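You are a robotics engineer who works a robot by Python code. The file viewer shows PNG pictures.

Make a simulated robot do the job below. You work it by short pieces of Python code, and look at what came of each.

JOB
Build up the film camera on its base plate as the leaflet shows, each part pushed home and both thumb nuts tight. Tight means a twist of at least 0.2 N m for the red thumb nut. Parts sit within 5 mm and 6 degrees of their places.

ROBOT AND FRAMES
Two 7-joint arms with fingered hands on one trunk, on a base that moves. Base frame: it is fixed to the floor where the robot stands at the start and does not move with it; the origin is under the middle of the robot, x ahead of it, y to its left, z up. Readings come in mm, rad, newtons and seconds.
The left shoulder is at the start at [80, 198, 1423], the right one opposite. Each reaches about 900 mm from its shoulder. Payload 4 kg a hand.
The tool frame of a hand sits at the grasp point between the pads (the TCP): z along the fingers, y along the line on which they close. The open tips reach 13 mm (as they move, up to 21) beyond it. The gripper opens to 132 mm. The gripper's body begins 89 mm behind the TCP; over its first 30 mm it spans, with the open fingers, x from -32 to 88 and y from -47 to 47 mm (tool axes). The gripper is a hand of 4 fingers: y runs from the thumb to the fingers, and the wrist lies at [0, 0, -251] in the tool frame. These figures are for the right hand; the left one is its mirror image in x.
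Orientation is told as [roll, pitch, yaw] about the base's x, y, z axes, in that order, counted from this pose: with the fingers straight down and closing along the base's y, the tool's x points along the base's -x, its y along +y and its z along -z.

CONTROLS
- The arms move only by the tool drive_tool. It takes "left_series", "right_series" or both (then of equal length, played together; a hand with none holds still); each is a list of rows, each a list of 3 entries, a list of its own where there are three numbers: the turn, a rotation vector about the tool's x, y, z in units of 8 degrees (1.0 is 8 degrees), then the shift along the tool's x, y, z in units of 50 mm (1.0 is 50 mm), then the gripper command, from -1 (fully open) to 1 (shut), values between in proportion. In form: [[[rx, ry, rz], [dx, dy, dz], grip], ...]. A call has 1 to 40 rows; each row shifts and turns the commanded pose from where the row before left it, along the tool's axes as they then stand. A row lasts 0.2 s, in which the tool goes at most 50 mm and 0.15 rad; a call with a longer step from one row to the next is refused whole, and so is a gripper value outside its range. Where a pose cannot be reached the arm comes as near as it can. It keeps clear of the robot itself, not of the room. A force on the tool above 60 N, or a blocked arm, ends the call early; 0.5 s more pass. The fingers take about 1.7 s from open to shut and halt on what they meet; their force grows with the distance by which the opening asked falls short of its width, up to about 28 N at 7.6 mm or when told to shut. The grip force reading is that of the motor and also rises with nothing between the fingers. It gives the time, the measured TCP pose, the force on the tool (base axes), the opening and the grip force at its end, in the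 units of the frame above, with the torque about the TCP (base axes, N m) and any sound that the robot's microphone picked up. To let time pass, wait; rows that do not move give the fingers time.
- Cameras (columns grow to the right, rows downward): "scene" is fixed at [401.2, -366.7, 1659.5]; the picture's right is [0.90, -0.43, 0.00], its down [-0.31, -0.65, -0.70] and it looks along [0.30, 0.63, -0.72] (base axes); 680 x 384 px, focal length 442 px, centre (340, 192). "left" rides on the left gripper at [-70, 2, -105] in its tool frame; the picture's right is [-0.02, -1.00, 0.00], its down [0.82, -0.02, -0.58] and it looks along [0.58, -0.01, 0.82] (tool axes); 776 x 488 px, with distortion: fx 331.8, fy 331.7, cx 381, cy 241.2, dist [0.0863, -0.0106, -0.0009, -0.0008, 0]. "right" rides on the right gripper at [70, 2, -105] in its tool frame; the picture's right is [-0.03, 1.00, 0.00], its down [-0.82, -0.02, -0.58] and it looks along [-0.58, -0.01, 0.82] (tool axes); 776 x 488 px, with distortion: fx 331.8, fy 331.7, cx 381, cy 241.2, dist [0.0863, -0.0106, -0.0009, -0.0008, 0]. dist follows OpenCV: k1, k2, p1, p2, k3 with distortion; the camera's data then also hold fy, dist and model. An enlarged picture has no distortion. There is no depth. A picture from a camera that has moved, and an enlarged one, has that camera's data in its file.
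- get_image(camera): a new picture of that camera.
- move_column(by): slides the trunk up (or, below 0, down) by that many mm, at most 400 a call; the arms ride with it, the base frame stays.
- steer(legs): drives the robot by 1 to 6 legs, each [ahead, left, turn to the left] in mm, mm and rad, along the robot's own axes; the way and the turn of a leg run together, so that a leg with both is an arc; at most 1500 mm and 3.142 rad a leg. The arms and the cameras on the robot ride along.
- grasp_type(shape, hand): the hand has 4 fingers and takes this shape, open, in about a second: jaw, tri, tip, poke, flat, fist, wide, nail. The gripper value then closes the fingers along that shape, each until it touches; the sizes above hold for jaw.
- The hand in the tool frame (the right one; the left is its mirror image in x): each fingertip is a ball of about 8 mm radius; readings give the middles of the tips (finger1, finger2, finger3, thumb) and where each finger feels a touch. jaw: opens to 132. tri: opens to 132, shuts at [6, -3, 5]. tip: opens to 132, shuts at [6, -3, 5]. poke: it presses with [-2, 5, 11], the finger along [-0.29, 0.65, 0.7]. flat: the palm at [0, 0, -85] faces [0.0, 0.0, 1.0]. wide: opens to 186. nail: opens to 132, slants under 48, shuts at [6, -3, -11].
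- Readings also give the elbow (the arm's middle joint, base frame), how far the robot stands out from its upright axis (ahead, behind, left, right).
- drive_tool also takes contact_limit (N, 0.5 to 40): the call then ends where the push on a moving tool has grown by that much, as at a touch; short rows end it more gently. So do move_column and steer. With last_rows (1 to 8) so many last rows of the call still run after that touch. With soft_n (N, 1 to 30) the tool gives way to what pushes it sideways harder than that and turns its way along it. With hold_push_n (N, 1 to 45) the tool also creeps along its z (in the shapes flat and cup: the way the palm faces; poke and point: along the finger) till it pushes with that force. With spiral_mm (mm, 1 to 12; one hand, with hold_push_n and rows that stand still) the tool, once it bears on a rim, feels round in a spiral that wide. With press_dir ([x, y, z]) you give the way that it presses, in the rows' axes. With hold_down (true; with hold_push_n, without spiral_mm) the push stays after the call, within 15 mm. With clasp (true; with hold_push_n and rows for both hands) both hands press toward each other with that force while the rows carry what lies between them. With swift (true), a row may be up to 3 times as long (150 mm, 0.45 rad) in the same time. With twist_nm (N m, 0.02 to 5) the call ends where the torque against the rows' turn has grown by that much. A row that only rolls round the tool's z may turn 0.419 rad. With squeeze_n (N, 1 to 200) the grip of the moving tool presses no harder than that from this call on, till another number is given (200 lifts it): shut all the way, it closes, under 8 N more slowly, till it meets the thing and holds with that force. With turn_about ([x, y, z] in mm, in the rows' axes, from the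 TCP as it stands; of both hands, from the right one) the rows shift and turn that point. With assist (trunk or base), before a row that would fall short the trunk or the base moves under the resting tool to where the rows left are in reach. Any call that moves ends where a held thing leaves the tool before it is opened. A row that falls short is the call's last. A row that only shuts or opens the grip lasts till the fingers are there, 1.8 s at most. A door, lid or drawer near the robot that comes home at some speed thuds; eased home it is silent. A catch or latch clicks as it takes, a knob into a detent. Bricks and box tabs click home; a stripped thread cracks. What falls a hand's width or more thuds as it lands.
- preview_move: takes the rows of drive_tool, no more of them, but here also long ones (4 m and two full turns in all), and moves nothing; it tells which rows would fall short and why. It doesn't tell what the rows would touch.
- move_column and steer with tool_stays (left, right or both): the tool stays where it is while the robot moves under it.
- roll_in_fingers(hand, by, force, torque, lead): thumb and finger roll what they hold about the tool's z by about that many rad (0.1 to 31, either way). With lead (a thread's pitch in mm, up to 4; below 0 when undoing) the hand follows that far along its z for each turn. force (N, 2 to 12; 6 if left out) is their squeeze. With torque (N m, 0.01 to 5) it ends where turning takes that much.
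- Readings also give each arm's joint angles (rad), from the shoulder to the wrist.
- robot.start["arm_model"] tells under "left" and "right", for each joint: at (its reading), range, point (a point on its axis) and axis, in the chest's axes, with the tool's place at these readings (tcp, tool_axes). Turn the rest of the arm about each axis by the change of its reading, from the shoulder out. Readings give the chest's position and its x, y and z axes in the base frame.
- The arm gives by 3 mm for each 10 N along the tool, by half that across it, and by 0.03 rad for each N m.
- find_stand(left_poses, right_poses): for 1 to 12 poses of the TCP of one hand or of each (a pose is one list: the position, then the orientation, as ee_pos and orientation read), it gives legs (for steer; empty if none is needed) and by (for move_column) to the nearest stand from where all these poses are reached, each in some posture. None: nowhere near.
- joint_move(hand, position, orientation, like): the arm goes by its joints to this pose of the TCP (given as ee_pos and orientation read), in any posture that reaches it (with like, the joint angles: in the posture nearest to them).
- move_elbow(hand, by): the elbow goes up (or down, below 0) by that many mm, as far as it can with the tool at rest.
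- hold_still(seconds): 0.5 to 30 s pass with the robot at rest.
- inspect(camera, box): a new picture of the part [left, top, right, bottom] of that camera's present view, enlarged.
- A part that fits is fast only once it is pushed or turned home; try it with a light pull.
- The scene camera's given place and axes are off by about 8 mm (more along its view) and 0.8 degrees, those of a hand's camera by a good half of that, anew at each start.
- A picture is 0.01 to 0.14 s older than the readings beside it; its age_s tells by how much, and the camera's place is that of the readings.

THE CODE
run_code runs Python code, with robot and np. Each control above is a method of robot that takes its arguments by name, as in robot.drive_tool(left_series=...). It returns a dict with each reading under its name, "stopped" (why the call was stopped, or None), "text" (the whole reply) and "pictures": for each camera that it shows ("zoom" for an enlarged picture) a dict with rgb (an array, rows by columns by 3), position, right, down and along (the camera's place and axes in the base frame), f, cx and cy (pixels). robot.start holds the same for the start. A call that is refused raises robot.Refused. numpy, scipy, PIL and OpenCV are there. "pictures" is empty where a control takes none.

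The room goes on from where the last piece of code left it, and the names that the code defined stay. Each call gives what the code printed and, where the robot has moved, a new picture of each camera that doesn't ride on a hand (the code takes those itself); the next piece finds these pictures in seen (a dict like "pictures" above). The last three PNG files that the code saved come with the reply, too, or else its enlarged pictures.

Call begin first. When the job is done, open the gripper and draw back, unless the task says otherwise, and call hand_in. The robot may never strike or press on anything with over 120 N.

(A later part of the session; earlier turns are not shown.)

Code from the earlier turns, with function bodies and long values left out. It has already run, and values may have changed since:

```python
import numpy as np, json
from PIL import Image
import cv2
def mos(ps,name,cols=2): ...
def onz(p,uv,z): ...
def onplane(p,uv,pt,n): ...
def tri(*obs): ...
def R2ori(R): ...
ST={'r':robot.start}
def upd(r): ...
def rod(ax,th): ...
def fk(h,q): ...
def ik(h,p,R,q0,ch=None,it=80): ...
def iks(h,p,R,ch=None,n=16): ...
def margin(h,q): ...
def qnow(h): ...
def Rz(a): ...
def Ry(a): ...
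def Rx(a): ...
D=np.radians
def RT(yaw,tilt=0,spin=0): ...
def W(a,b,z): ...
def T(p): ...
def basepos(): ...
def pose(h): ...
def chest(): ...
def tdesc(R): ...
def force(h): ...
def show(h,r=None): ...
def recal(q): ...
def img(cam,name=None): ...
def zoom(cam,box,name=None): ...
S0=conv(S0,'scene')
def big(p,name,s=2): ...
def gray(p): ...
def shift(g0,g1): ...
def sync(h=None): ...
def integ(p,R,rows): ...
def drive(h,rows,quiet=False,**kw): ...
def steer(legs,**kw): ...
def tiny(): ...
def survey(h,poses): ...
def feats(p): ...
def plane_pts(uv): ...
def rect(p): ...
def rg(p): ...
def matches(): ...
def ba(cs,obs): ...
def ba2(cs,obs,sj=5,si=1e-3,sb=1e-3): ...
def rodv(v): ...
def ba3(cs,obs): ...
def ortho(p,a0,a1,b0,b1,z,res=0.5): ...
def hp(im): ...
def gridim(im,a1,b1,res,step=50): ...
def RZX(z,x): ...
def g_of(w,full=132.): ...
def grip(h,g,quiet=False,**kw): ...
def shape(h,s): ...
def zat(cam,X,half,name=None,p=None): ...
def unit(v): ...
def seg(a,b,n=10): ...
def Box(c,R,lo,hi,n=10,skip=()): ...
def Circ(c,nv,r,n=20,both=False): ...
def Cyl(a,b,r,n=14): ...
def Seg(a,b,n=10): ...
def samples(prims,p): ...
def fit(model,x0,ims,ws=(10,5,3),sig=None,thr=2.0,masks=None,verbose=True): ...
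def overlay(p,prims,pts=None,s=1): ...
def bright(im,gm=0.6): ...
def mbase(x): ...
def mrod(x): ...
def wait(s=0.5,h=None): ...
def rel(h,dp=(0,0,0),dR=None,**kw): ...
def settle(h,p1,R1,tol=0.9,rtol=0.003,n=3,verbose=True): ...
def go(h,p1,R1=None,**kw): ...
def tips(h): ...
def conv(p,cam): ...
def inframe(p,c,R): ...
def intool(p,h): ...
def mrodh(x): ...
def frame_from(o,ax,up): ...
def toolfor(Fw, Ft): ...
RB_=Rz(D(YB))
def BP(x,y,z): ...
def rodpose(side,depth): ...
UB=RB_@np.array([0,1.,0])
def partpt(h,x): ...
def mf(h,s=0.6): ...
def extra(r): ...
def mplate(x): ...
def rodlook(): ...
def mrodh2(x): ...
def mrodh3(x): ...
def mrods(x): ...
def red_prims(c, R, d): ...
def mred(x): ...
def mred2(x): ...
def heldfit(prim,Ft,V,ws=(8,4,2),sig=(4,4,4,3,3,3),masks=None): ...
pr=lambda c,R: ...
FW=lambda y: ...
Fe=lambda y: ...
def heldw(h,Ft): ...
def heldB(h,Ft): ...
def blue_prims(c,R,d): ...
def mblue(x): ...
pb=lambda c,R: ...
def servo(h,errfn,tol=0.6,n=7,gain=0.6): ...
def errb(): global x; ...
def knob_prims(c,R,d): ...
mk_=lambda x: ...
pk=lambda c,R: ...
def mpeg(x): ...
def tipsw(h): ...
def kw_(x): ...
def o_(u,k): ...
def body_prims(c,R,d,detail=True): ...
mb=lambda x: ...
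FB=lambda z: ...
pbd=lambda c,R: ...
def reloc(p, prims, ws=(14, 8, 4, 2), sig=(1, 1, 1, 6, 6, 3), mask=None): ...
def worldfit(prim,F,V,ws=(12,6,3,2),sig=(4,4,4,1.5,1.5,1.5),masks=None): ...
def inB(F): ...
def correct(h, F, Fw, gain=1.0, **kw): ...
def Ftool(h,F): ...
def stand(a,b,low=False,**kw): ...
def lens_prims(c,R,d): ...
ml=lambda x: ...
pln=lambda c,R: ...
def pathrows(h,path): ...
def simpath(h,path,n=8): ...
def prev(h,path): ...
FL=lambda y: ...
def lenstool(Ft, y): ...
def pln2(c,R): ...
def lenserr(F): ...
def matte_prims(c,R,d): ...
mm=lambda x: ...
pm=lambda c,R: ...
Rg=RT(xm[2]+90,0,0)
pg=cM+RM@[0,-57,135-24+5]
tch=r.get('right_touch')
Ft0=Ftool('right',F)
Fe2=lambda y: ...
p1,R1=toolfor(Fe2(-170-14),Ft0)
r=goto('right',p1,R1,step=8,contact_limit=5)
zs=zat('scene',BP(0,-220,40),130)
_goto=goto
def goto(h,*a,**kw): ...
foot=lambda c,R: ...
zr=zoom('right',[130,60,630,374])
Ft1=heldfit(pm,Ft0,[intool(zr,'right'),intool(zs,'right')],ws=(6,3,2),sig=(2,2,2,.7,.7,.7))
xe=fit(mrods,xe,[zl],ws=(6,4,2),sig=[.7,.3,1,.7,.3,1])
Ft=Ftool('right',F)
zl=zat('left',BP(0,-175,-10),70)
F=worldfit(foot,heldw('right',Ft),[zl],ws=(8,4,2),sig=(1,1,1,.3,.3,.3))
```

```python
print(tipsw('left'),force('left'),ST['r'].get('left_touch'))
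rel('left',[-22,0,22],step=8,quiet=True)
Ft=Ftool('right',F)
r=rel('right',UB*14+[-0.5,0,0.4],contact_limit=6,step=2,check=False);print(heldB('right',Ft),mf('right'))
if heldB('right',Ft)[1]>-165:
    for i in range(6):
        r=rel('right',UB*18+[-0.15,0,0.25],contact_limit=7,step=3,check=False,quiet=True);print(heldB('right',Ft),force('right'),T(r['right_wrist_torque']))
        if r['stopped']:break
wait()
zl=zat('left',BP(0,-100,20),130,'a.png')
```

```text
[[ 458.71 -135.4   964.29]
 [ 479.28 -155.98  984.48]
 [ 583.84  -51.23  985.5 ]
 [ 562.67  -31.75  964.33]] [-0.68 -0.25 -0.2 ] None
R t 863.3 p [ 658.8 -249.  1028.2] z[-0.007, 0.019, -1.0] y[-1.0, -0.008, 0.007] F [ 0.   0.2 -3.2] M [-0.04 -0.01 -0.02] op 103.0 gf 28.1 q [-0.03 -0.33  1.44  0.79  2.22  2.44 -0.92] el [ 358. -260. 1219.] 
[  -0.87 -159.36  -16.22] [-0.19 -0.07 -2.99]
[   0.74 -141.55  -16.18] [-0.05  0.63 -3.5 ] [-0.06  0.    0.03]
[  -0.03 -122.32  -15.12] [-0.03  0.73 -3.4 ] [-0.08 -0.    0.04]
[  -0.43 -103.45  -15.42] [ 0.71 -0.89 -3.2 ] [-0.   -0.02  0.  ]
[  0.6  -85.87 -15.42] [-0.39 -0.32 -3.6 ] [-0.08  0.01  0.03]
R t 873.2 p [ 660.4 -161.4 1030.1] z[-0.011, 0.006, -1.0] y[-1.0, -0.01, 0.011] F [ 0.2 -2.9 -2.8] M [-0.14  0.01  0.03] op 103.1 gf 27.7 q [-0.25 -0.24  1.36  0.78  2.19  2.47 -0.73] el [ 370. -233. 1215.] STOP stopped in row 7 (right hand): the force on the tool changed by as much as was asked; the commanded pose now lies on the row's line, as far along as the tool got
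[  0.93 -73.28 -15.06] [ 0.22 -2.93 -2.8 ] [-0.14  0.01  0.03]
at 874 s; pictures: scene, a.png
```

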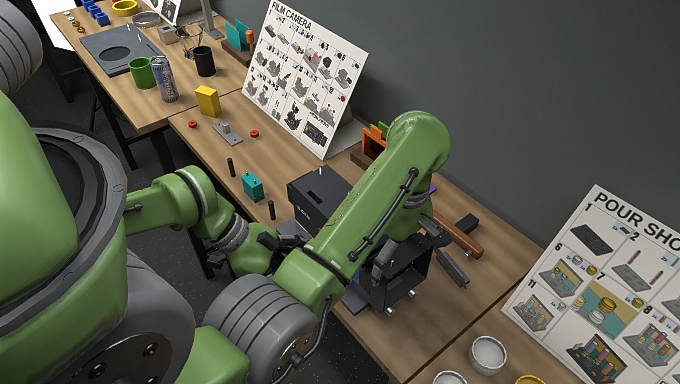

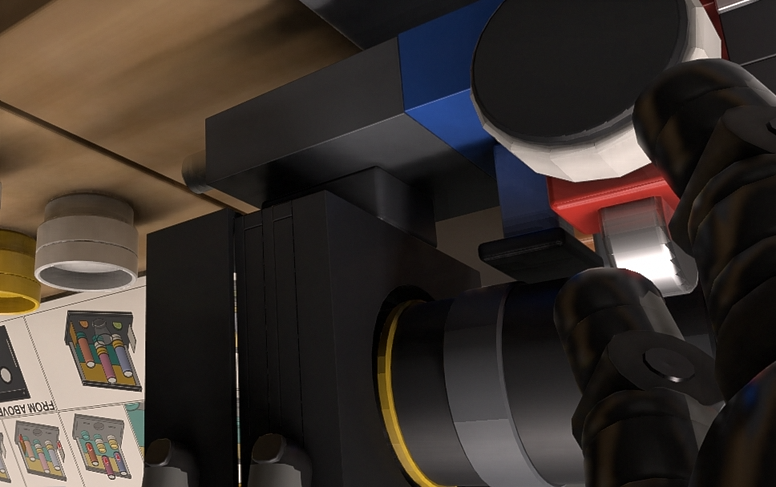

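```python
rel('right',UB*2.5,step=1,check=False,quiet=True);print(heldB('right',Ft),mf('right'))
rel('right',-UB*2,step=1,check=False,quiet=True);print(mf('right'))
grip('right',-1,quiet=True);sync('right')
r=rel('right',[0,0,50],contact_limit=5,step=10,quiet=True);assert not r['stopped']
goto('right',[740,-200,1140],RT(45,10,0),quiet=True)
p,R=pose('left');rel('left',[-5,30,60],quiet=True)
goto('left',[540,60,1110],RT(-45,33,180),quiet=True)
goto('left',[680,130,1160],RT(-30,25,110),quiet=True)
goto('left',[760,150,1200],RT(0,35,0),quiet=True)
goto('right',[760,-330,1160],RT(20,25,0),quiet=True)
goto('left',[690,-60,1170],RT(0,35,0),quiet=True);wait()
T1=zat('left',BP(0,-70,70),150);T2=zat('scene',BP(0,-100,60),170)
mos([bright(q['rgb']) for q in (T1,T2)],'a.png')
```

```text
[  0.77 -72.11 -14.46] [-0.34 -5.41 -1.02]
[-0.03 -3.61 -2.01]
L t 886.3 p [ 546.7   60.2 1113.8] z[0.389, -0.382, -0.838] y[-0.658, -0.752, 0.037] F [ 1.1  0.6 -0.1] M [-0.01 -0.02  0.01] op 131.9 gf 0.0 q [ 0.14 -0.82  1.02  2.1   1.38 -2.41 -1.25] el [ 200.  125. 1146.] STOP stopped in row 3 (left hand): the arm was blocked (arm near the robot's body); the commanded pose is now the measured one
Traceback (most recent call last):
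  File "code108", line 8, in <module>
    goto('left',[680,130,1160],RT(-30,25,110),quiet=True)
    ~~~~^^^^^^^^^^^^^^^^^^^^^^^^^^^^^^^^^^^^^^^^^^^^^^^^^
  File "code106", line 4, in goto
    if r['stopped'] and 'contact_limit' not in kw and 'twist_nm' not in kw and not kw.get('check')==False: raise RuntimeError('stopped: '+r['stopped'][:80])
                                                                                                           ^^^^^^^^^^^^^^^^^^^^^^^^^^^^^^^^^^^^^^^^^^^^^^^^^
RuntimeError: stopped: stopped in row 3 (left hand): the arm was blocked (arm near the robot's body); t
at 886 s; pictures: scene
```

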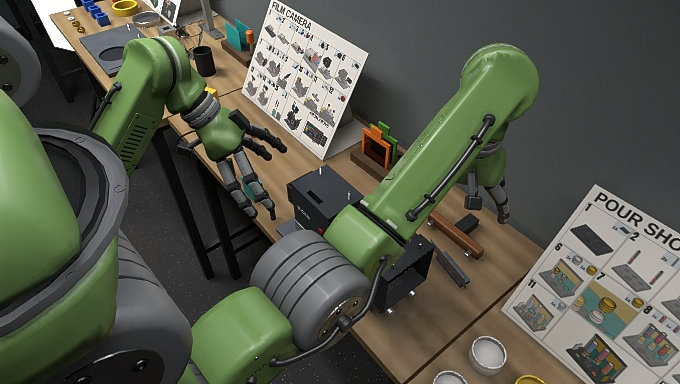

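```python
goto('left',[660,150,1125],quiet=True)
goto('left',[720,170,1160],RT(-30,25,110),quiet=True)
goto('left',[780,150,1200],RT(0,35,0),quiet=True)
goto('right',[770,-330,1180],RT(20,25,0),quiet=True)
goto('left',[720,-50,1170],RT(-10,30,0),quiet=True);wait()
T1=zat('left',BP(0,-70,70),150);T2=zat('scene',BP(0,-100,60),170)
mos([bright(q['rgb']) for q in (T1,T2)],'a.png')
```

```text
L t 887.2 p [ 546.8   60.2 1113.6] z[0.389, -0.383, -0.838] y[-0.659, -0.751, 0.037] F [ 0.1 -0.1  0.8] M [ 0.   -0.03  0.04] op 131.9 gf 0.0 q [ 0.14 -0.81  1.02  2.1   1.4  -2.42 -1.23] el [ 201.  124. 1145.] STOP stopped in row 1 (left hand): the arm was blocked (arm near the robot's body); the commanded pose is now the measured one
Traceback (most recent call last):
  File "code109", line 1, in <module>
    goto('left',[660,150,1125],quiet=True)
    ~~~~^^^^^^^^^^^^^^^^^^^^^^^^^^^^^^^^^^
  File "code106", line 4, in goto
    if r['stopped'] and 'contact_limit' not in kw and 'twist_nm' not in kw and not kw.get('check')==False: raise RuntimeError('stopped: '+r['stopped'][:80])
                                                                                                           ^^^^^^^^^^^^^^^^^^^^^^^^^^^^^^^^^^^^^^^^^^^^^^^^^
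RuntimeError: stopped: stopped in row 1 (left hand): the arm was blocked (arm near the robot's body); t
at 887 s; pictures: scene
```

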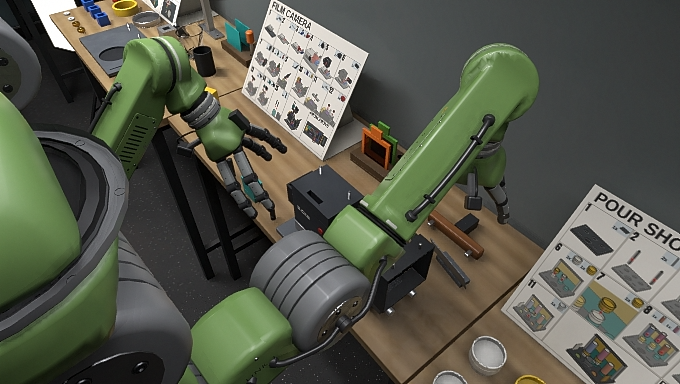

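```python
r=_goto('left',[600,40,1125],step=10)
if not r['stopped']:
    goto('left',[680,60,1150],quiet=True)
    goto('left',[730,100,1170],RT(-30,25,110),quiet=True)
    goto('left',[780,100,1200],RT(0,35,0),quiet=True)
    goto('right',[770,-330,1180],RT(20,25,0),quiet=True)
    goto('left',[720,-50,1170],RT(-10,30,0),quiet=True);wait()
    T1=zat('left',BP(0,-70,70),150);T2=zat('scene',BP(0,-100,60),170)
    mos([bright(q['rgb']) for q in (T1,T2)],'a.png')
```

```text
L t 888.9 p [ 601.3   40.9 1123.8] z[0.389, -0.382, -0.838] y[-0.658, -0.752, 0.038] F [ 0.5 -0.1  0.5] M [-0.01  0.02 -0.02] op 131.9 gf 0.0 q [ 0.03 -0.65  1.1   1.88  1.33 -2.4  -1.16] el [ 255.  133. 1149.]
at 902 s; pictures: scene, a.png
```

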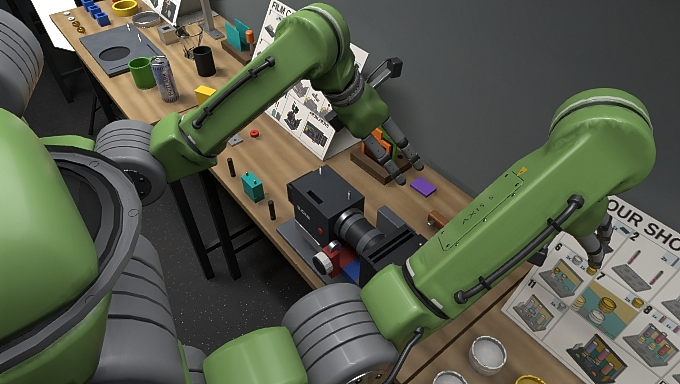

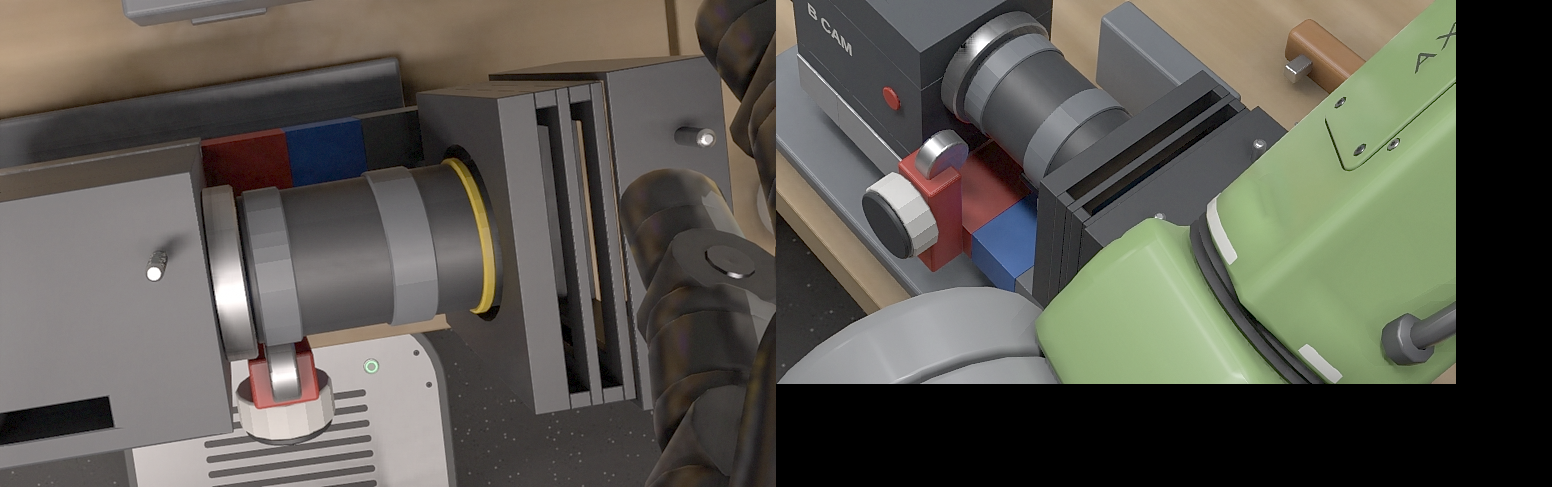

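```python
goto('left',[760,120,1210],RT(0,35,0),quiet=True)
ims=[]
for s in ('tri','nail','flat','poke'):
    r=shape('left',s);t0=np.array(r['left_fingertips']).round(0).tolist()
    try:
        r=grip('left',g_of(20),quiet=True);t1=np.array(r['left_fingertips']).round(0).tolist()
    except Exception as e: t1=str(e)[:100]
    print(s,t0,t1,r['left_opening']);wait()
    p,R=pose('left');ims.append(cv2.resize(zat('scene',p-R[:,2]*40,130)['rgb'],None,fx=.57,fy=.57,interpolation=cv2.INTER_AREA))
shape('left','jaw');sync('left')
mos(ims,'a.png',4)
```

```text
tri [[-18.0, 74.0, 5.0], [17.0, 74.0, 6.0], [18.0, -74.0, 5.0], [-18.0, -73.0, 5.0]] [[-18.0, 17.0, 5.0], [18.0, 17.0, 5.0], [18.0, -17.0, 5.0], [-18.0, -19.0, 6.0]] 19.5
nail [[-18.0, 73.0, 6.0], [19.0, 73.0, 6.0], [18.0, -74.0, 6.0], [-18.0, -72.0, 6.0]] [[-18.0, 17.0, -11.0], [18.0, 18.0, -10.0], [18.0, -18.0, -10.0], [-18.0, -18.0, -10.0]] 20.5
flat [[-18.0, 32.0, 16.0], [18.0, 11.0, 13.0], [18.0, -10.0, 14.0], [-18.0, 23.0, 2.0]] [[-19.0, 36.0, 16.0], [18.0, 9.0, 14.0], [18.0, -10.0, 15.0], [-18.0, 26.0, 1.0]] 0.0
poke [[-17.0, 8.0, -33.0], [16.0, 10.0, -31.0], [18.0, -9.0, -30.0], [-1.0, 2.0, 5.0]] [[-17.0, 11.0, -33.0], [18.0, 11.0, -32.0], [18.0, -10.0, -32.0], [-0.0, -1.0, 5.0]] 0.0
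at 927 s; pictures: scene, a.png
```

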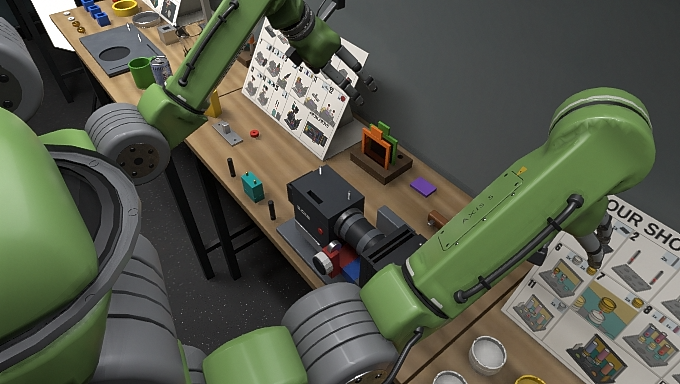

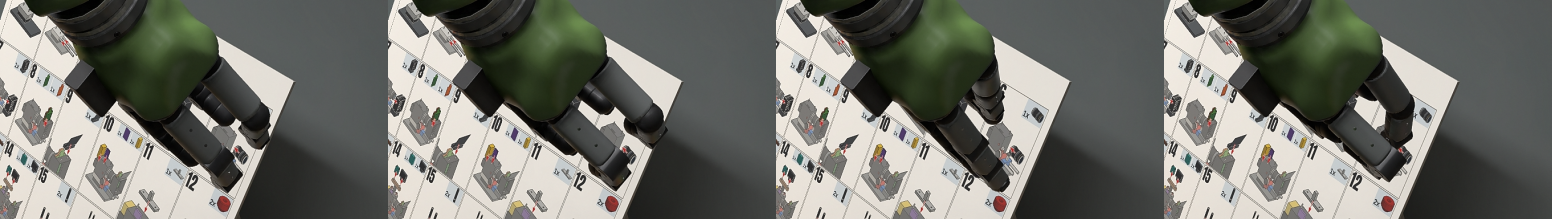

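```python
goto('right',[770,-260,1150],RT(0,15,0),quiet=True)
stand(240,300)
goto('right',[850,60,1100],RT(70,5,0),quiet=True);wait()
G1=zat('right',[918,158,960],75)
goto('right',[860,158,1070],RT(0,0,0),quiet=True);wait()
G2=zat('right',[918,158,950],90);G3=zat('scene',[918,158,945],100)
mos([q['rgb'] for q in (G1,G2,G3)],'a.png')
```

```text
base [241.1  304.24  -0.48] None chest [ 241.65  305.65 1406.2 ]
at 938 s; pictures: scene, a.png
```

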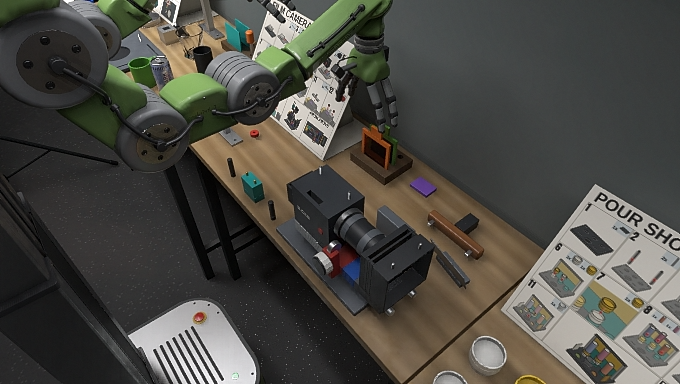

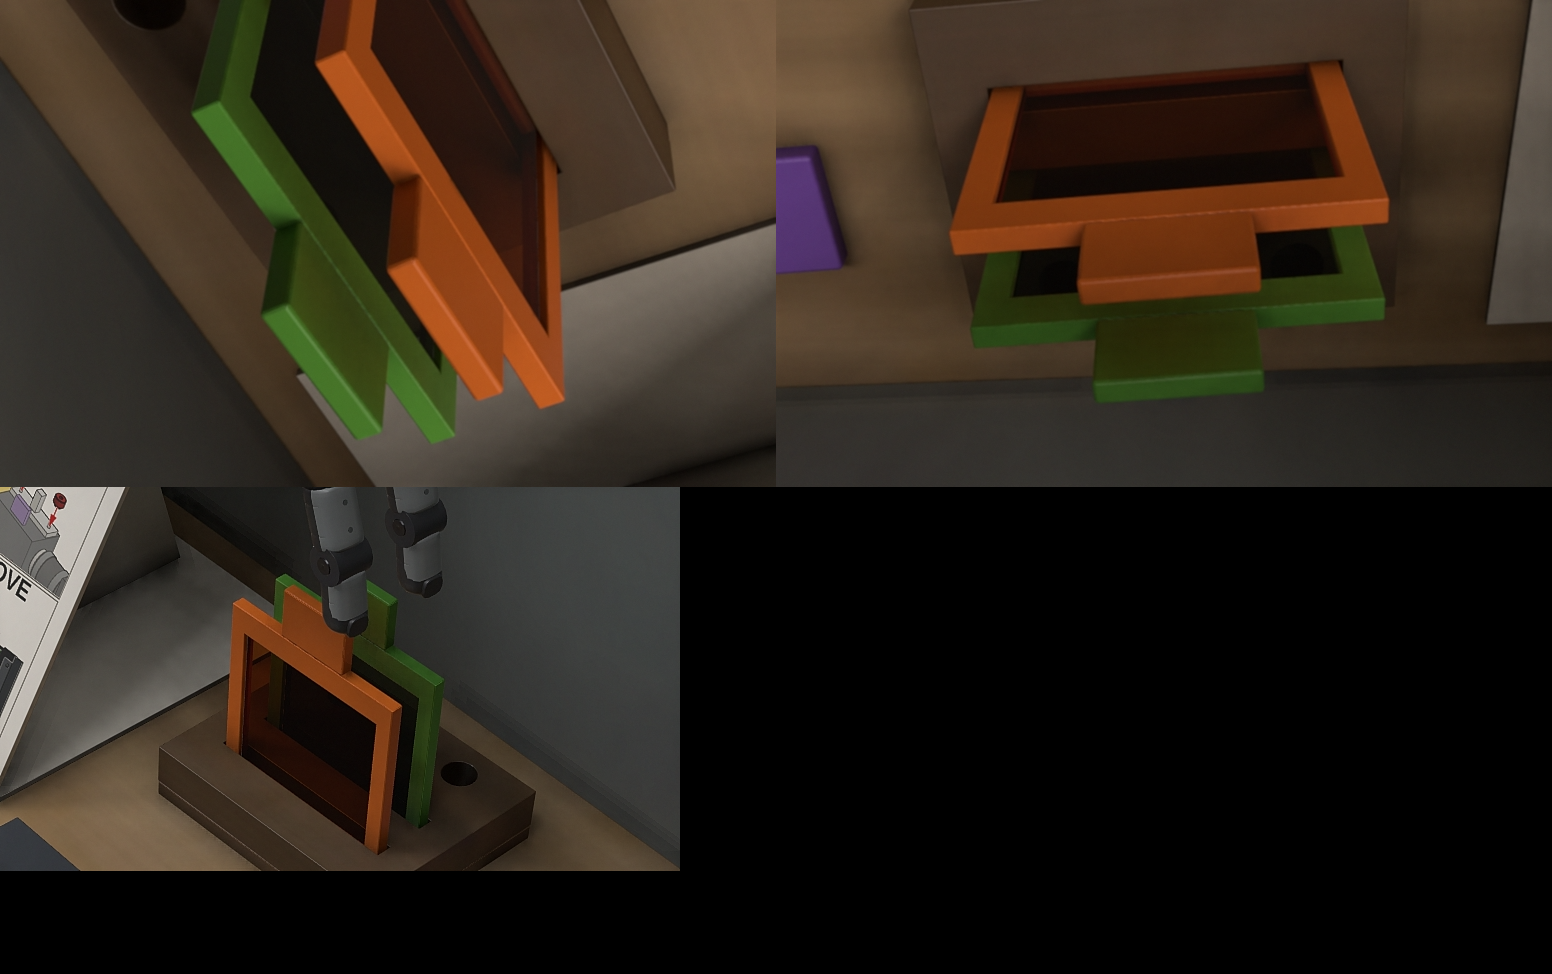

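```python
def filt_prims(c,R,d):
    # x: thickness, y: width, z up; origin at the middle of the frame's top
    t,w,tw,th,H=d;c=np.array(c,float)
    return [Box(c,R,[-t/2,-w/2,-H],[t/2,w/2,0],12),Box(c,R,[-t/2,-tw/2,0],[t/2,tw/2,th],6,skip=((2,0),))]
a1=tri((G1,(345,52)),(G2,(951-776,233)),(G3,(392,712-487)));a2=tri((G1,(564,400)),(G2,(1388-776,198)),(G3,(234,602-487)));a3=tri((G1,(416,259)),(G2,(1078-776,281)));print(a1,a2,a3)
g1=tri((G1,(221,101)),(G2,(971-776,327)),(G3,(434,684-487)));print(g1)
c=(a1[0]+a2[0])/2+[2.5,0,0]
mf_=lambda x:filt_prims(x[:3],Rz(D(x[3]))@Ry(D(x[4])),[x[5],x[6],x[7],x[8],78])
xo=fit(mf_,[*c,0,0,5,95,36,24],[G1,G2,G3],ws=(10,5,3,2))
xg=fit(mf_,[c[0]+g1[0][0]-a1[0][0],*xo[1:]],[G1,G2,G3],ws=(10,5,3,2),sig=[5,5,5,3,3,.05,.05,.05,.05])
df=[xo[5],xo[6],xo[7],xo[8],96];pf=lambda c,R:filt_prims(c,R,df)
# slots
FM=worldfit(pm,(BP(1,-75.6,-15.6),RB_),[T1,T2],ws=(10,5,3,2),sig=(2,2,2,1,1,1));print(inB(FM))
for uv in [(536,108),(558,105),(568,393),(591,391),(570,103),(593,100),(602,390),(623,388)]:
    print((FM[1].T@(onplane(T1,uv,FM[0]+FM[1]@[0,0,133],FM[1][:,2])-FM[0])).round(1),end=' ')
mos([overlay(G1,mf_(xo)+mf_(xg)),bright(overlay(T1,pm(*FM)))],'a.png')
```

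```text
(array([904.66, 112.31, 964.8 ]), [0.42, 0.81, 0.68]) (array([899.54, 205.17, 965.9 ]), [0.3, 0.31, 0.35]) (array([902.68, 140.94, 990.18]), [0.26, 0.26])
(array([929.  , 113.46, 965.57]), [0.17, 0.48, 0.36])
fit [904.65 158.73 965.48   2.8    0.19   5.66  93.73  35.64  24.38] sd [0.04 0.03 0.08 0.06 0.06 0.07 0.07 0.08 0.1 ] n 359 inl 240
fit [929.6  159.93 965.6    2.74   0.15   5.64  93.74  35.61  24.35] sd [0.05 0.03 0.07 0.07 0.06 0.04 0.04 0.04 0.04] n 345 inl 208
fit [-0.24 -0.41 -2.4  -0.44  0.09 -0.  ] sd [0.1  0.13 0.11 0.06 0.05 0.08] n 328 inl 195
(array([  0.76, -76.01, -18.  ]), array([-0.44,  0.09, -0.  ]))
[ 47.5 -36.  133. ] [ 47.3 -43.  133. ] [-47.7 -35.6 133. ] [-48.2 -43.2 133. ] [ 47.4 -46.9 133. ] [ 47.2 -54.2 133. ] [-48.5 -46.8 133. ] [-48.9 -53.8 133. ]
at 938 s; pictures: a.png
```

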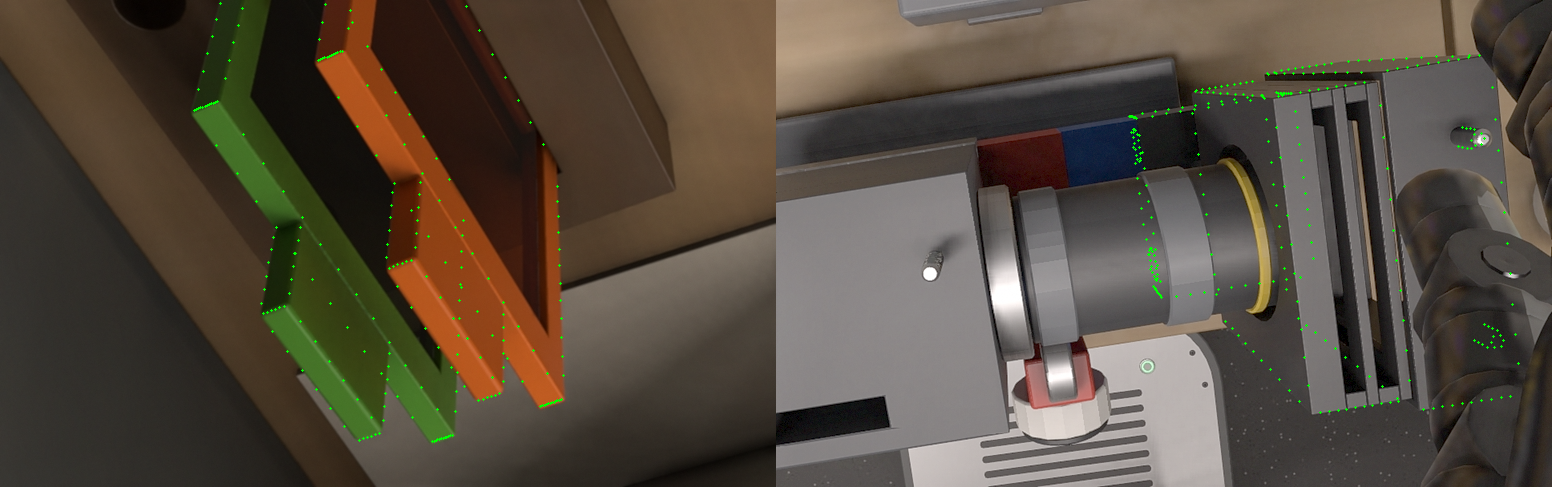

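```python
FO=(xo[:3].copy(),Rz(D(xo[3]))@Ry(D(xo[4])));FG=(xg[:3].copy(),Rz(D(xg[3]))@Ry(D(xg[4])))
def filt_approach(F):
    Rg=RT(2.8,0,0);pg=F[0]+F[1]@[0,0,13]-Rg@[-18,0,5]
    goto('right',pg+[0,0,50],Rg,g=g_of(50),quiet=True)
    r=goto('right',pg+[0,0,3],Rg,contact_limit=3,step=8,quiet=True);assert not r['stopped']
    settle('right',pg,Rg,n=2,verbose=False)
    for i in range(6):
        wait();zr=zoom('right',[230,130,540,325])
        p,R=pose('right');e=F[1].T@(F[0]+F[1]@[0,0,13]-(p+R@[-18,0,5]))
        zs=zat('scene',F[0]+[0,0,10],60)
        Fr=heldfit(pf,F,[zr],ws=(8,4,2),sig=(2,2,.5,.01,.01,.01))
        e2=F[1].T@(Fr[0]+F[1]@[0,0,13]-(p+R@[-18,0,5]));print(e,e2)
        e=(e+e2)/2
        if abs(e[0])<0.7 and abs(e[1])<1.2 and abs(e[2])<2:break
        rel('right',F[1]@e*0.6,check=False,quiet=True)
    return zr,zs,Fr
zr,zs,Fr=filt_approach(FO)
mos([overlay(zr,pf(*Fr),tipsw('right')),overlay(zs,pf(*FO),tipsw('right'))],'a.png')
```

```text
fit [-0.82 -0.6   0.83 -0.    0.    0.  ] sd [0.09 0.03 0.1  0.01 0.01 0.01] n 83 inl 63
[-0.02 -1.19 -1.25] [-0.87 -1.74 -0.43]
fit [-0.26 -0.36  0.62 -0.   -0.   -0.  ] sd [0.09 0.03 0.09 0.01 0.01 0.01] n 89 inl 70
[0.18 0.44 0.39] [-0.1   0.1   1.01]
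at 945 s; pictures: scene, a.png
```

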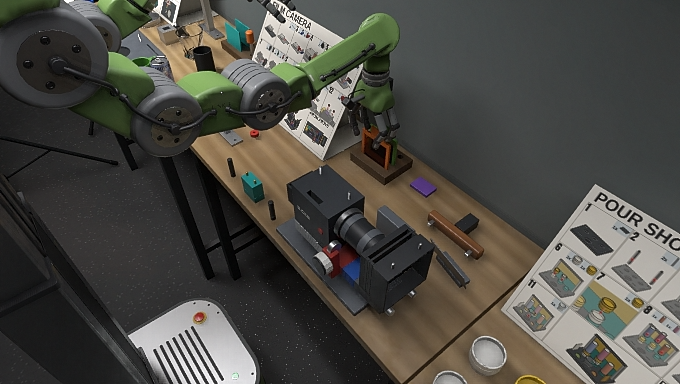

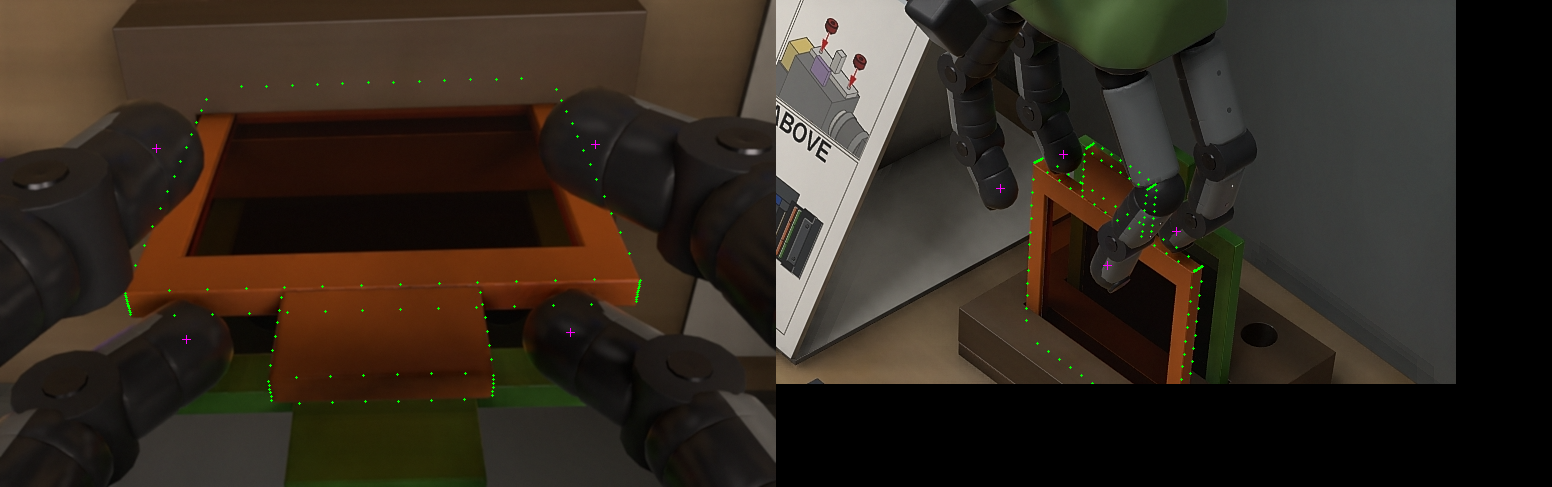

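```python
r=grip('right',1,squeeze_n=7);print(r.get('right_touch'),r['right_fingertips'])
wait(1);print(ST['r'].get('right_touch'),ST['r']['right_fingertips'],ST['r']['right_grasp_force'])
zoom('right',[230,130,540,325],'a.png')
```

```text
R t 950.1 p [886.6 157.4 983. ] z[-0.006, -0.006, -1.0] y[-0.049, 0.999, -0.006] F [ 0.2 -0.6 -0.8] M [-0.05  0.01 -0.01] op 9.6 gf 6.5 q [-0.1   0.61  0.47  0.61  2.43  2.09  0.9 ] el [ 576.  129. 1236.] 
[None, [-17.1, 18.1, 4.3], [-18.0, -18.0, 5.1], None] [[18.1, 7.0, 5.1], [-17.6, 23.8, 5.1], [-18.0, -24.2, 5.0], [18.5, -5.7, 3.7]]
[None, [-18.1, 18.4, 5.5], [-17.8, -18.2, 4.9], None] [[18.1, 7.0, 5.1], [-17.6, 23.8, 5.1], [-18.0, -24.2, 5.0], [18.5, -5.7, 3.7]] 6.8
at 951 s; pictures: scene, a.png
```

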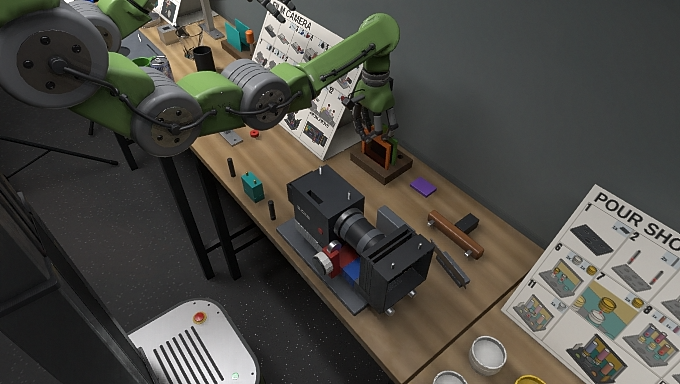

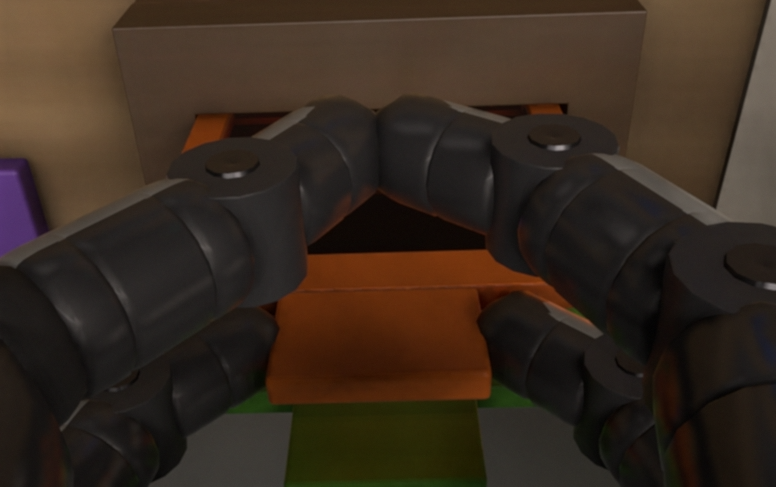

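```python
r=grip('right',1,squeeze_n=13,quiet=True);Ft0=Ftool('right',FO);print(Ft0[0],r.get('right_touch'))
r=rel('right',[0,0,35],step=5,contact_limit=4);print(mf('right'),ST['r'].get('right_touch'))
rel('right',[-25,0,30],step=8,quiet=True)
rel('right',[-45,-20,135],step=20,quiet=True);wait(1);print(ST['r'].get('right_touch'))
p,R=pose('right');zs=zat('scene',p+[18,0,-50],110);zr=zoom('right',[200,70,570,325])
V=[intool(q,'right') for q in (zs,zr)];Ft=heldfit(pf,Ft0,V,ws=(12,6,3,2),sig=(2,2,2,2,4,2))
mos([overlay(q,pf(*Ft)) for q in V],'a.png')
```

```text
[-18.21   0.52  17.41] [None, [-18.2, 17.9, 4.8], [-18.2, -18.4, 4.8], None]
R t 955.7 p [ 884.4  157.5 1018.3] z[-0.006, -0.006, -1.0] y[-0.047, 0.999, -0.006] F [ 0.6  0.8 -1.1] M [0.   0.   0.06] op 9.5 gf 12.6 q [-0.1   0.59  0.57  0.61  2.35  2.21  0.83] el [ 578.  129. 1246.] 
[-0.03 -0.03 -0.15] [None, [-17.6, 18.2, 4.8], [-18.6, -18.2, 4.9], None]
[None, [-17.5, 18.0, 5.3], [-18.0, -17.5, 4.9], None]
fit [-0.53 -0.42  0.36  0.3  -0.18 -0.09] sd [0.08 0.05 0.08 0.07 0.08 0.11] n 198 inl 126
at 961 s; pictures: scene, a.png
```

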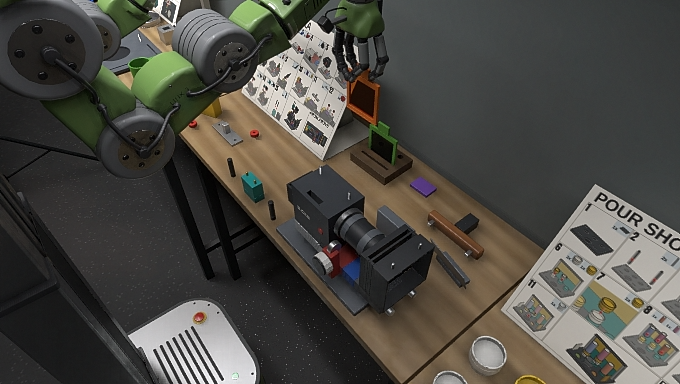

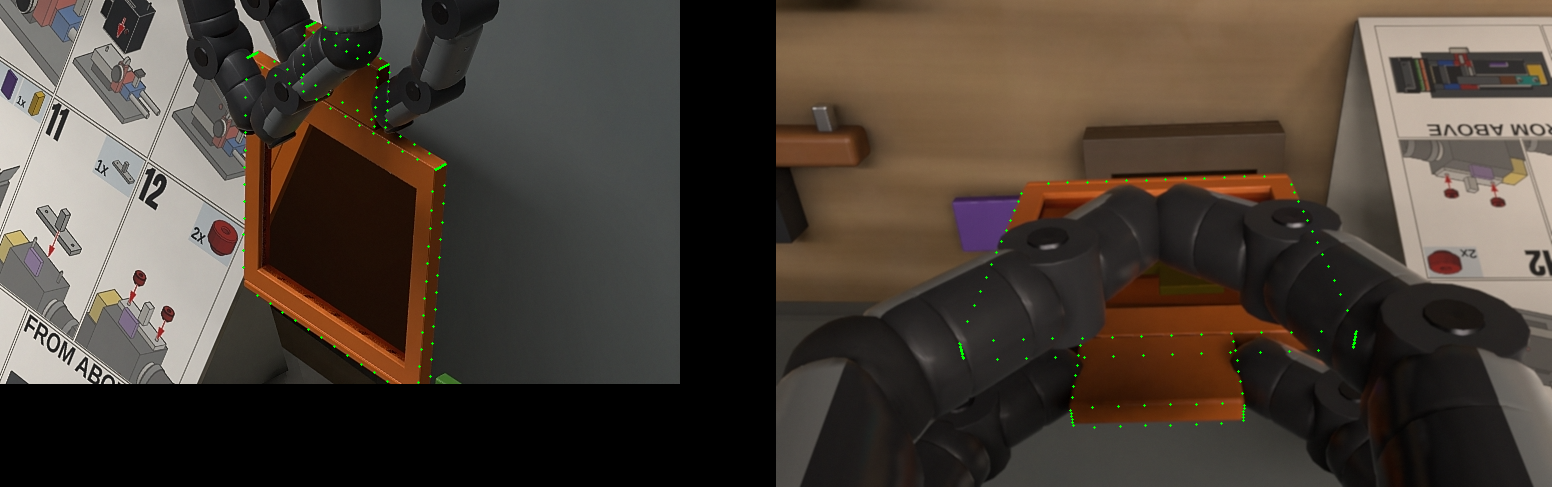

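```python
rel('right',[0,0,18],quiet=True)
stand(75,60)
def MP(x,y,z): return FM[0]+FM[1]@np.array([x,y,z],float)
ZT=133.0
def slotframe(ys,h): return (MP(-0.4,ys,ZT+97+h),FM[1]@Rz(D(-90)))
p1,R1=toolfor(slotframe(-39.4,22),Ft);print(p1,tdesc(R1))
goto('right',p1+[0,0,15],R1,quiet=True)
go('right',p1,R1);wait()
def slot_prims(c,R):
    c=np.array(c,float);o=[Box(c,R,[-53,-56,22],[53,-24.5,ZT],10,skip=((1,0),))]
    for y0,y1 in ((-35.8,-43.0),(-46.8,-54.0)):
        q=[c+R@[x,y,ZT] for x,y in ((-47.8,y0),(47.8,y0),(47.8,y1),(-47.8,y1))]
        o+=[Seg(q[0],q[1],14),Seg(q[1],q[2],3),Seg(q[2],q[3],14),Seg(q[3],q[0],3)]
    return o
zr=zoom('right',[250,50,520,220]);zs=zat('scene',MP(0,-40,ZT+20),90)
mos([bright(overlay(q,pf(*heldw('right',Ft))+slot_prims(*FM))) for q in (zr,zs)],'a.png')
```

```text
base [79.12 54.42  0.32] None chest [  81.76   50.9  1430.6 ]
[ 656.84 -125.67 1182.03] z[-0.002, -0.002, -1.0] y[1.0, 0.008, -0.002]
R t 972.2 p [ 656.6 -124.  1181.1] z[0.002, -0.003, -1.0] y[1.0, 0.008, 0.002] F [-0.5  0.2 -1.1] M [ 0.01 -0.   -0.01] op 9.5 gf 12.8 q [-0.03  0.26  1.47  0.32  1.9   2.8   1.94] el [ 367. -135. 1323.]
at 973 s; pictures: scene, a.png
```

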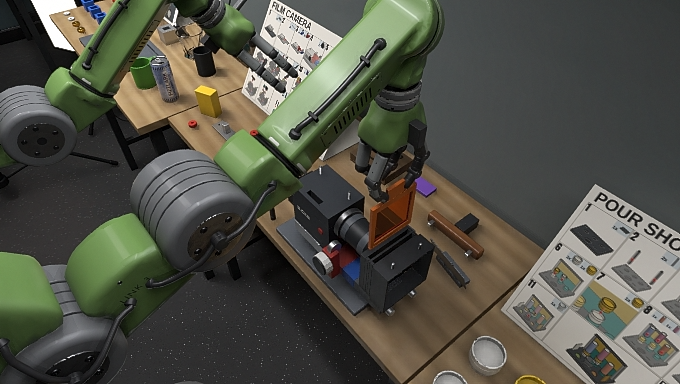

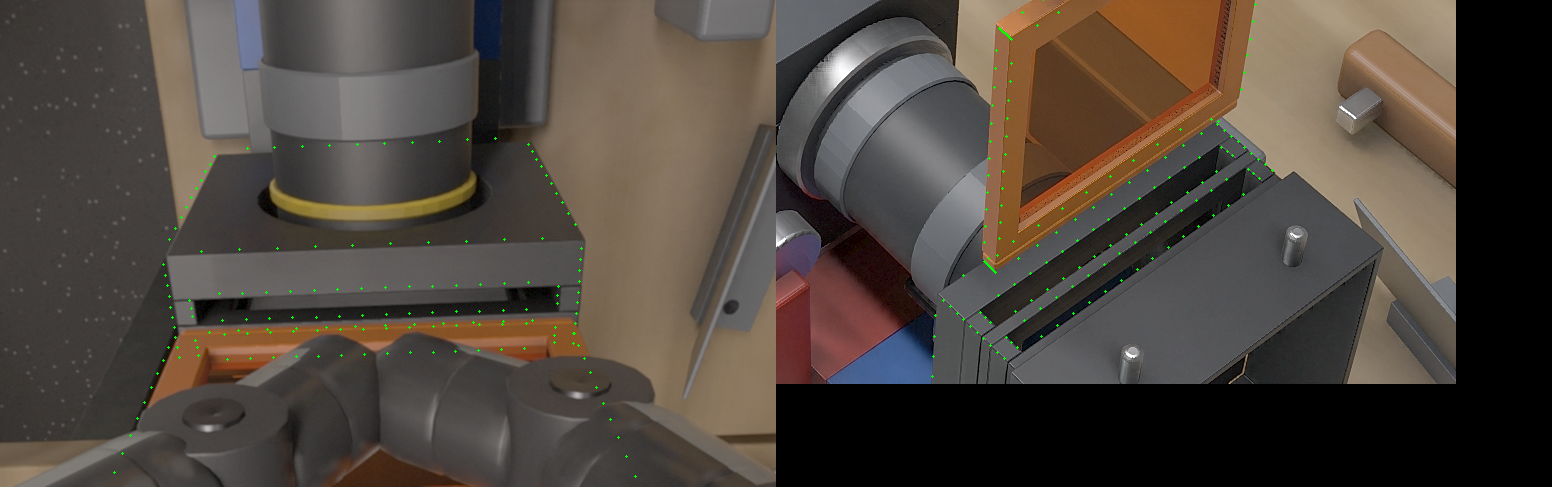

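```python
SL=slot_prims(*FM)
reloc(zr,SL,ws=(6,3,2));reloc(zs,SL,ws=(5,3,2))
F0=heldw('right',Ft)
x=fit(lambda x:filt_prims(F0[0]+x[:3],rodv(D(x[3:6]))@F0[1],df[:4]+[x[6]]),[0,0,0,0,0,0,97],[zr,zs],ws=(8,4,2),sig=(2,2,2,1,1,1,3))
df[4]=float(x[6]);F=(F0[0]+x[:3],rodv(D(x[3:6]))@F0[1])
def slotframe(ys,h): return (MP(-0.0,ys,ZT+df[4]+h),FM[1]@Rz(D(-90)))
def ferr(F,ys):
    return [(FM[1].T@(F[0]+F[1]@[0,s*47,-df[4]]-FM[0])-[s*47,ys,ZT]).round(2) for s in (-1,1)]
def filt_align(F,ys,h=3,n=6):
    for i in range(n):
        Ft=Ftool('right',F)
        correct('right',F,slotframe(ys,h),gain=1.0 if i==0 else 0.65,step=4);wait()
        zr=zoom('right',[270,80,500,225]);zs=zat('scene',MP(0,-40,ZT+25),90)
        for z in (zr,zs):
            c=z['position'].copy();reloc2(z,SL,ws=(5,3,2))
        F0=heldw('right',Ft);x=fit(lambda x:pf(F0[0]+x[:3],rodv(D(x[3:6]))@F0[1]),np.zeros(6),[zr,zs],ws=(8,4,2),sig=(2,2,2,.7,.7,.7),verbose=False)
        F=(F0[0]+x[:3],rodv(D(x[3:6]))@F0[1]);e=np.array(ferr(F,ys));print(e.ravel())
        if np.abs(e[:,:2]).max()<0.55:break
    return F,zr,zs
import io,contextlib
def reloc2(*a,**k):
    with contextlib.redirect_stdout(io.StringIO()): return reloc(*a,**k)
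print(ferr(F,-39.4))
F,zr,zs=filt_align(F,-39.4)
mos([bright(overlay(q,pf(*F)+SL)) for q in (zr,zs)],'a.png')
```

```text
fit [ 0.36 -1.03  0.09  0.42  2.1   0.24] sd [0.66 0.62 0.3  2.46 2.34 1.59] n 102 inl 66
fit [ 0.32 -0.28 -0.14 -0.2  -0.22 -0.83] sd [0.79 0.93 0.91 1.27 1.2  1.61] n 93 inl 88
fit [ 0.81  1.92 -0.61  0.04 -0.07 -0.37 96.7 ] sd [0.22 0.24 0.48 0.16 0.16 0.1  0.48] n 92 inl 80
[array([ 0.08,  2.25, 22.04]), array([ 0.07,  1.71, 22.56])]
[ 0.22 -0.58  2.16  0.22 -0.45  2.03]
[-0.75 -0.98  4.36 -0.75 -0.62  4.39]
[-0.35 -0.32  3.75 -0.35  0.07  3.83]
at 979 s; pictures: scene, a.png
```

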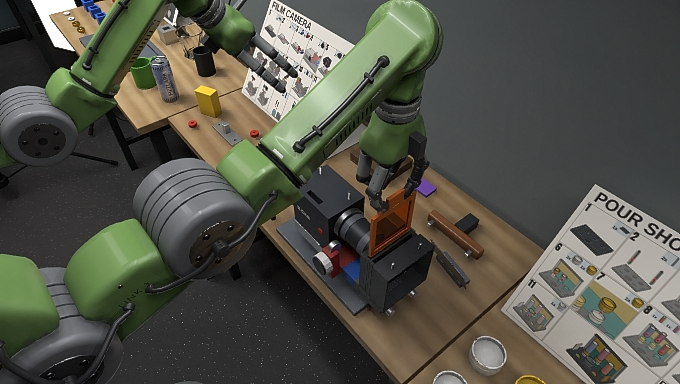

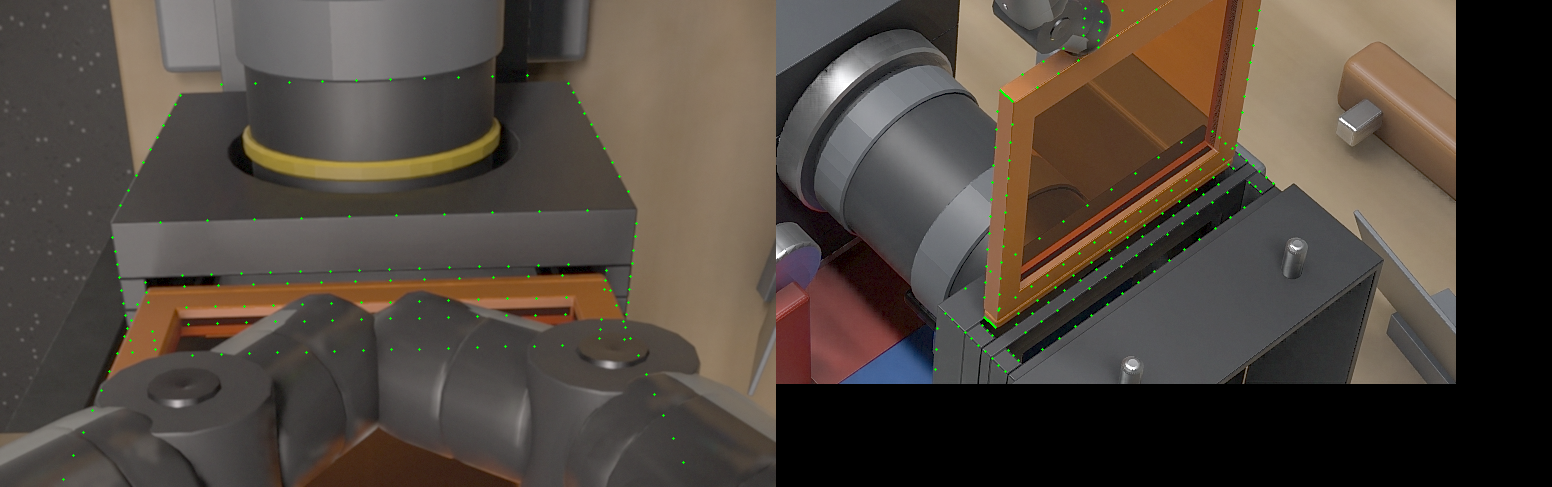

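```python
Ft=Ftool('right',F)
r=rel('right',[0.2,0,-12],contact_limit=2,step=1.5,check=False);print(ferr(heldw('right',Ft),-39.4),mf('right'),ST['r'].get('right_touch'))
zr=zoom('right',[270,80,500,225]);zs=zat('scene',MP(0,-40,ZT+25),90);mos([bright(zr['rgb']),bright(zs['rgb'])],'a.png')
```

```text
R t 983.8 p [ 657.2 -125.1 1151.2] z[-0.005, -0.002, -1.0] y[1.0, 0.013, -0.005] F [-0.1  0.3 -0.3] M [-0.02 -0.01  0.03] op 9.5 gf 12.6 q [-0.03  0.22  1.39  0.4   2.    2.69  2.02] el [ 365. -136. 1309.] 
[array([ 0.4 ,  0.61, -6.74]), array([ 0.4 ,  1.  , -6.66])] [-0.41  0.11 -0.38] [None, [-18.4, 18.4, 5.3], [-17.7, -18.4, 5.6], None]
at 985 s; pictures: scene, a.png
```

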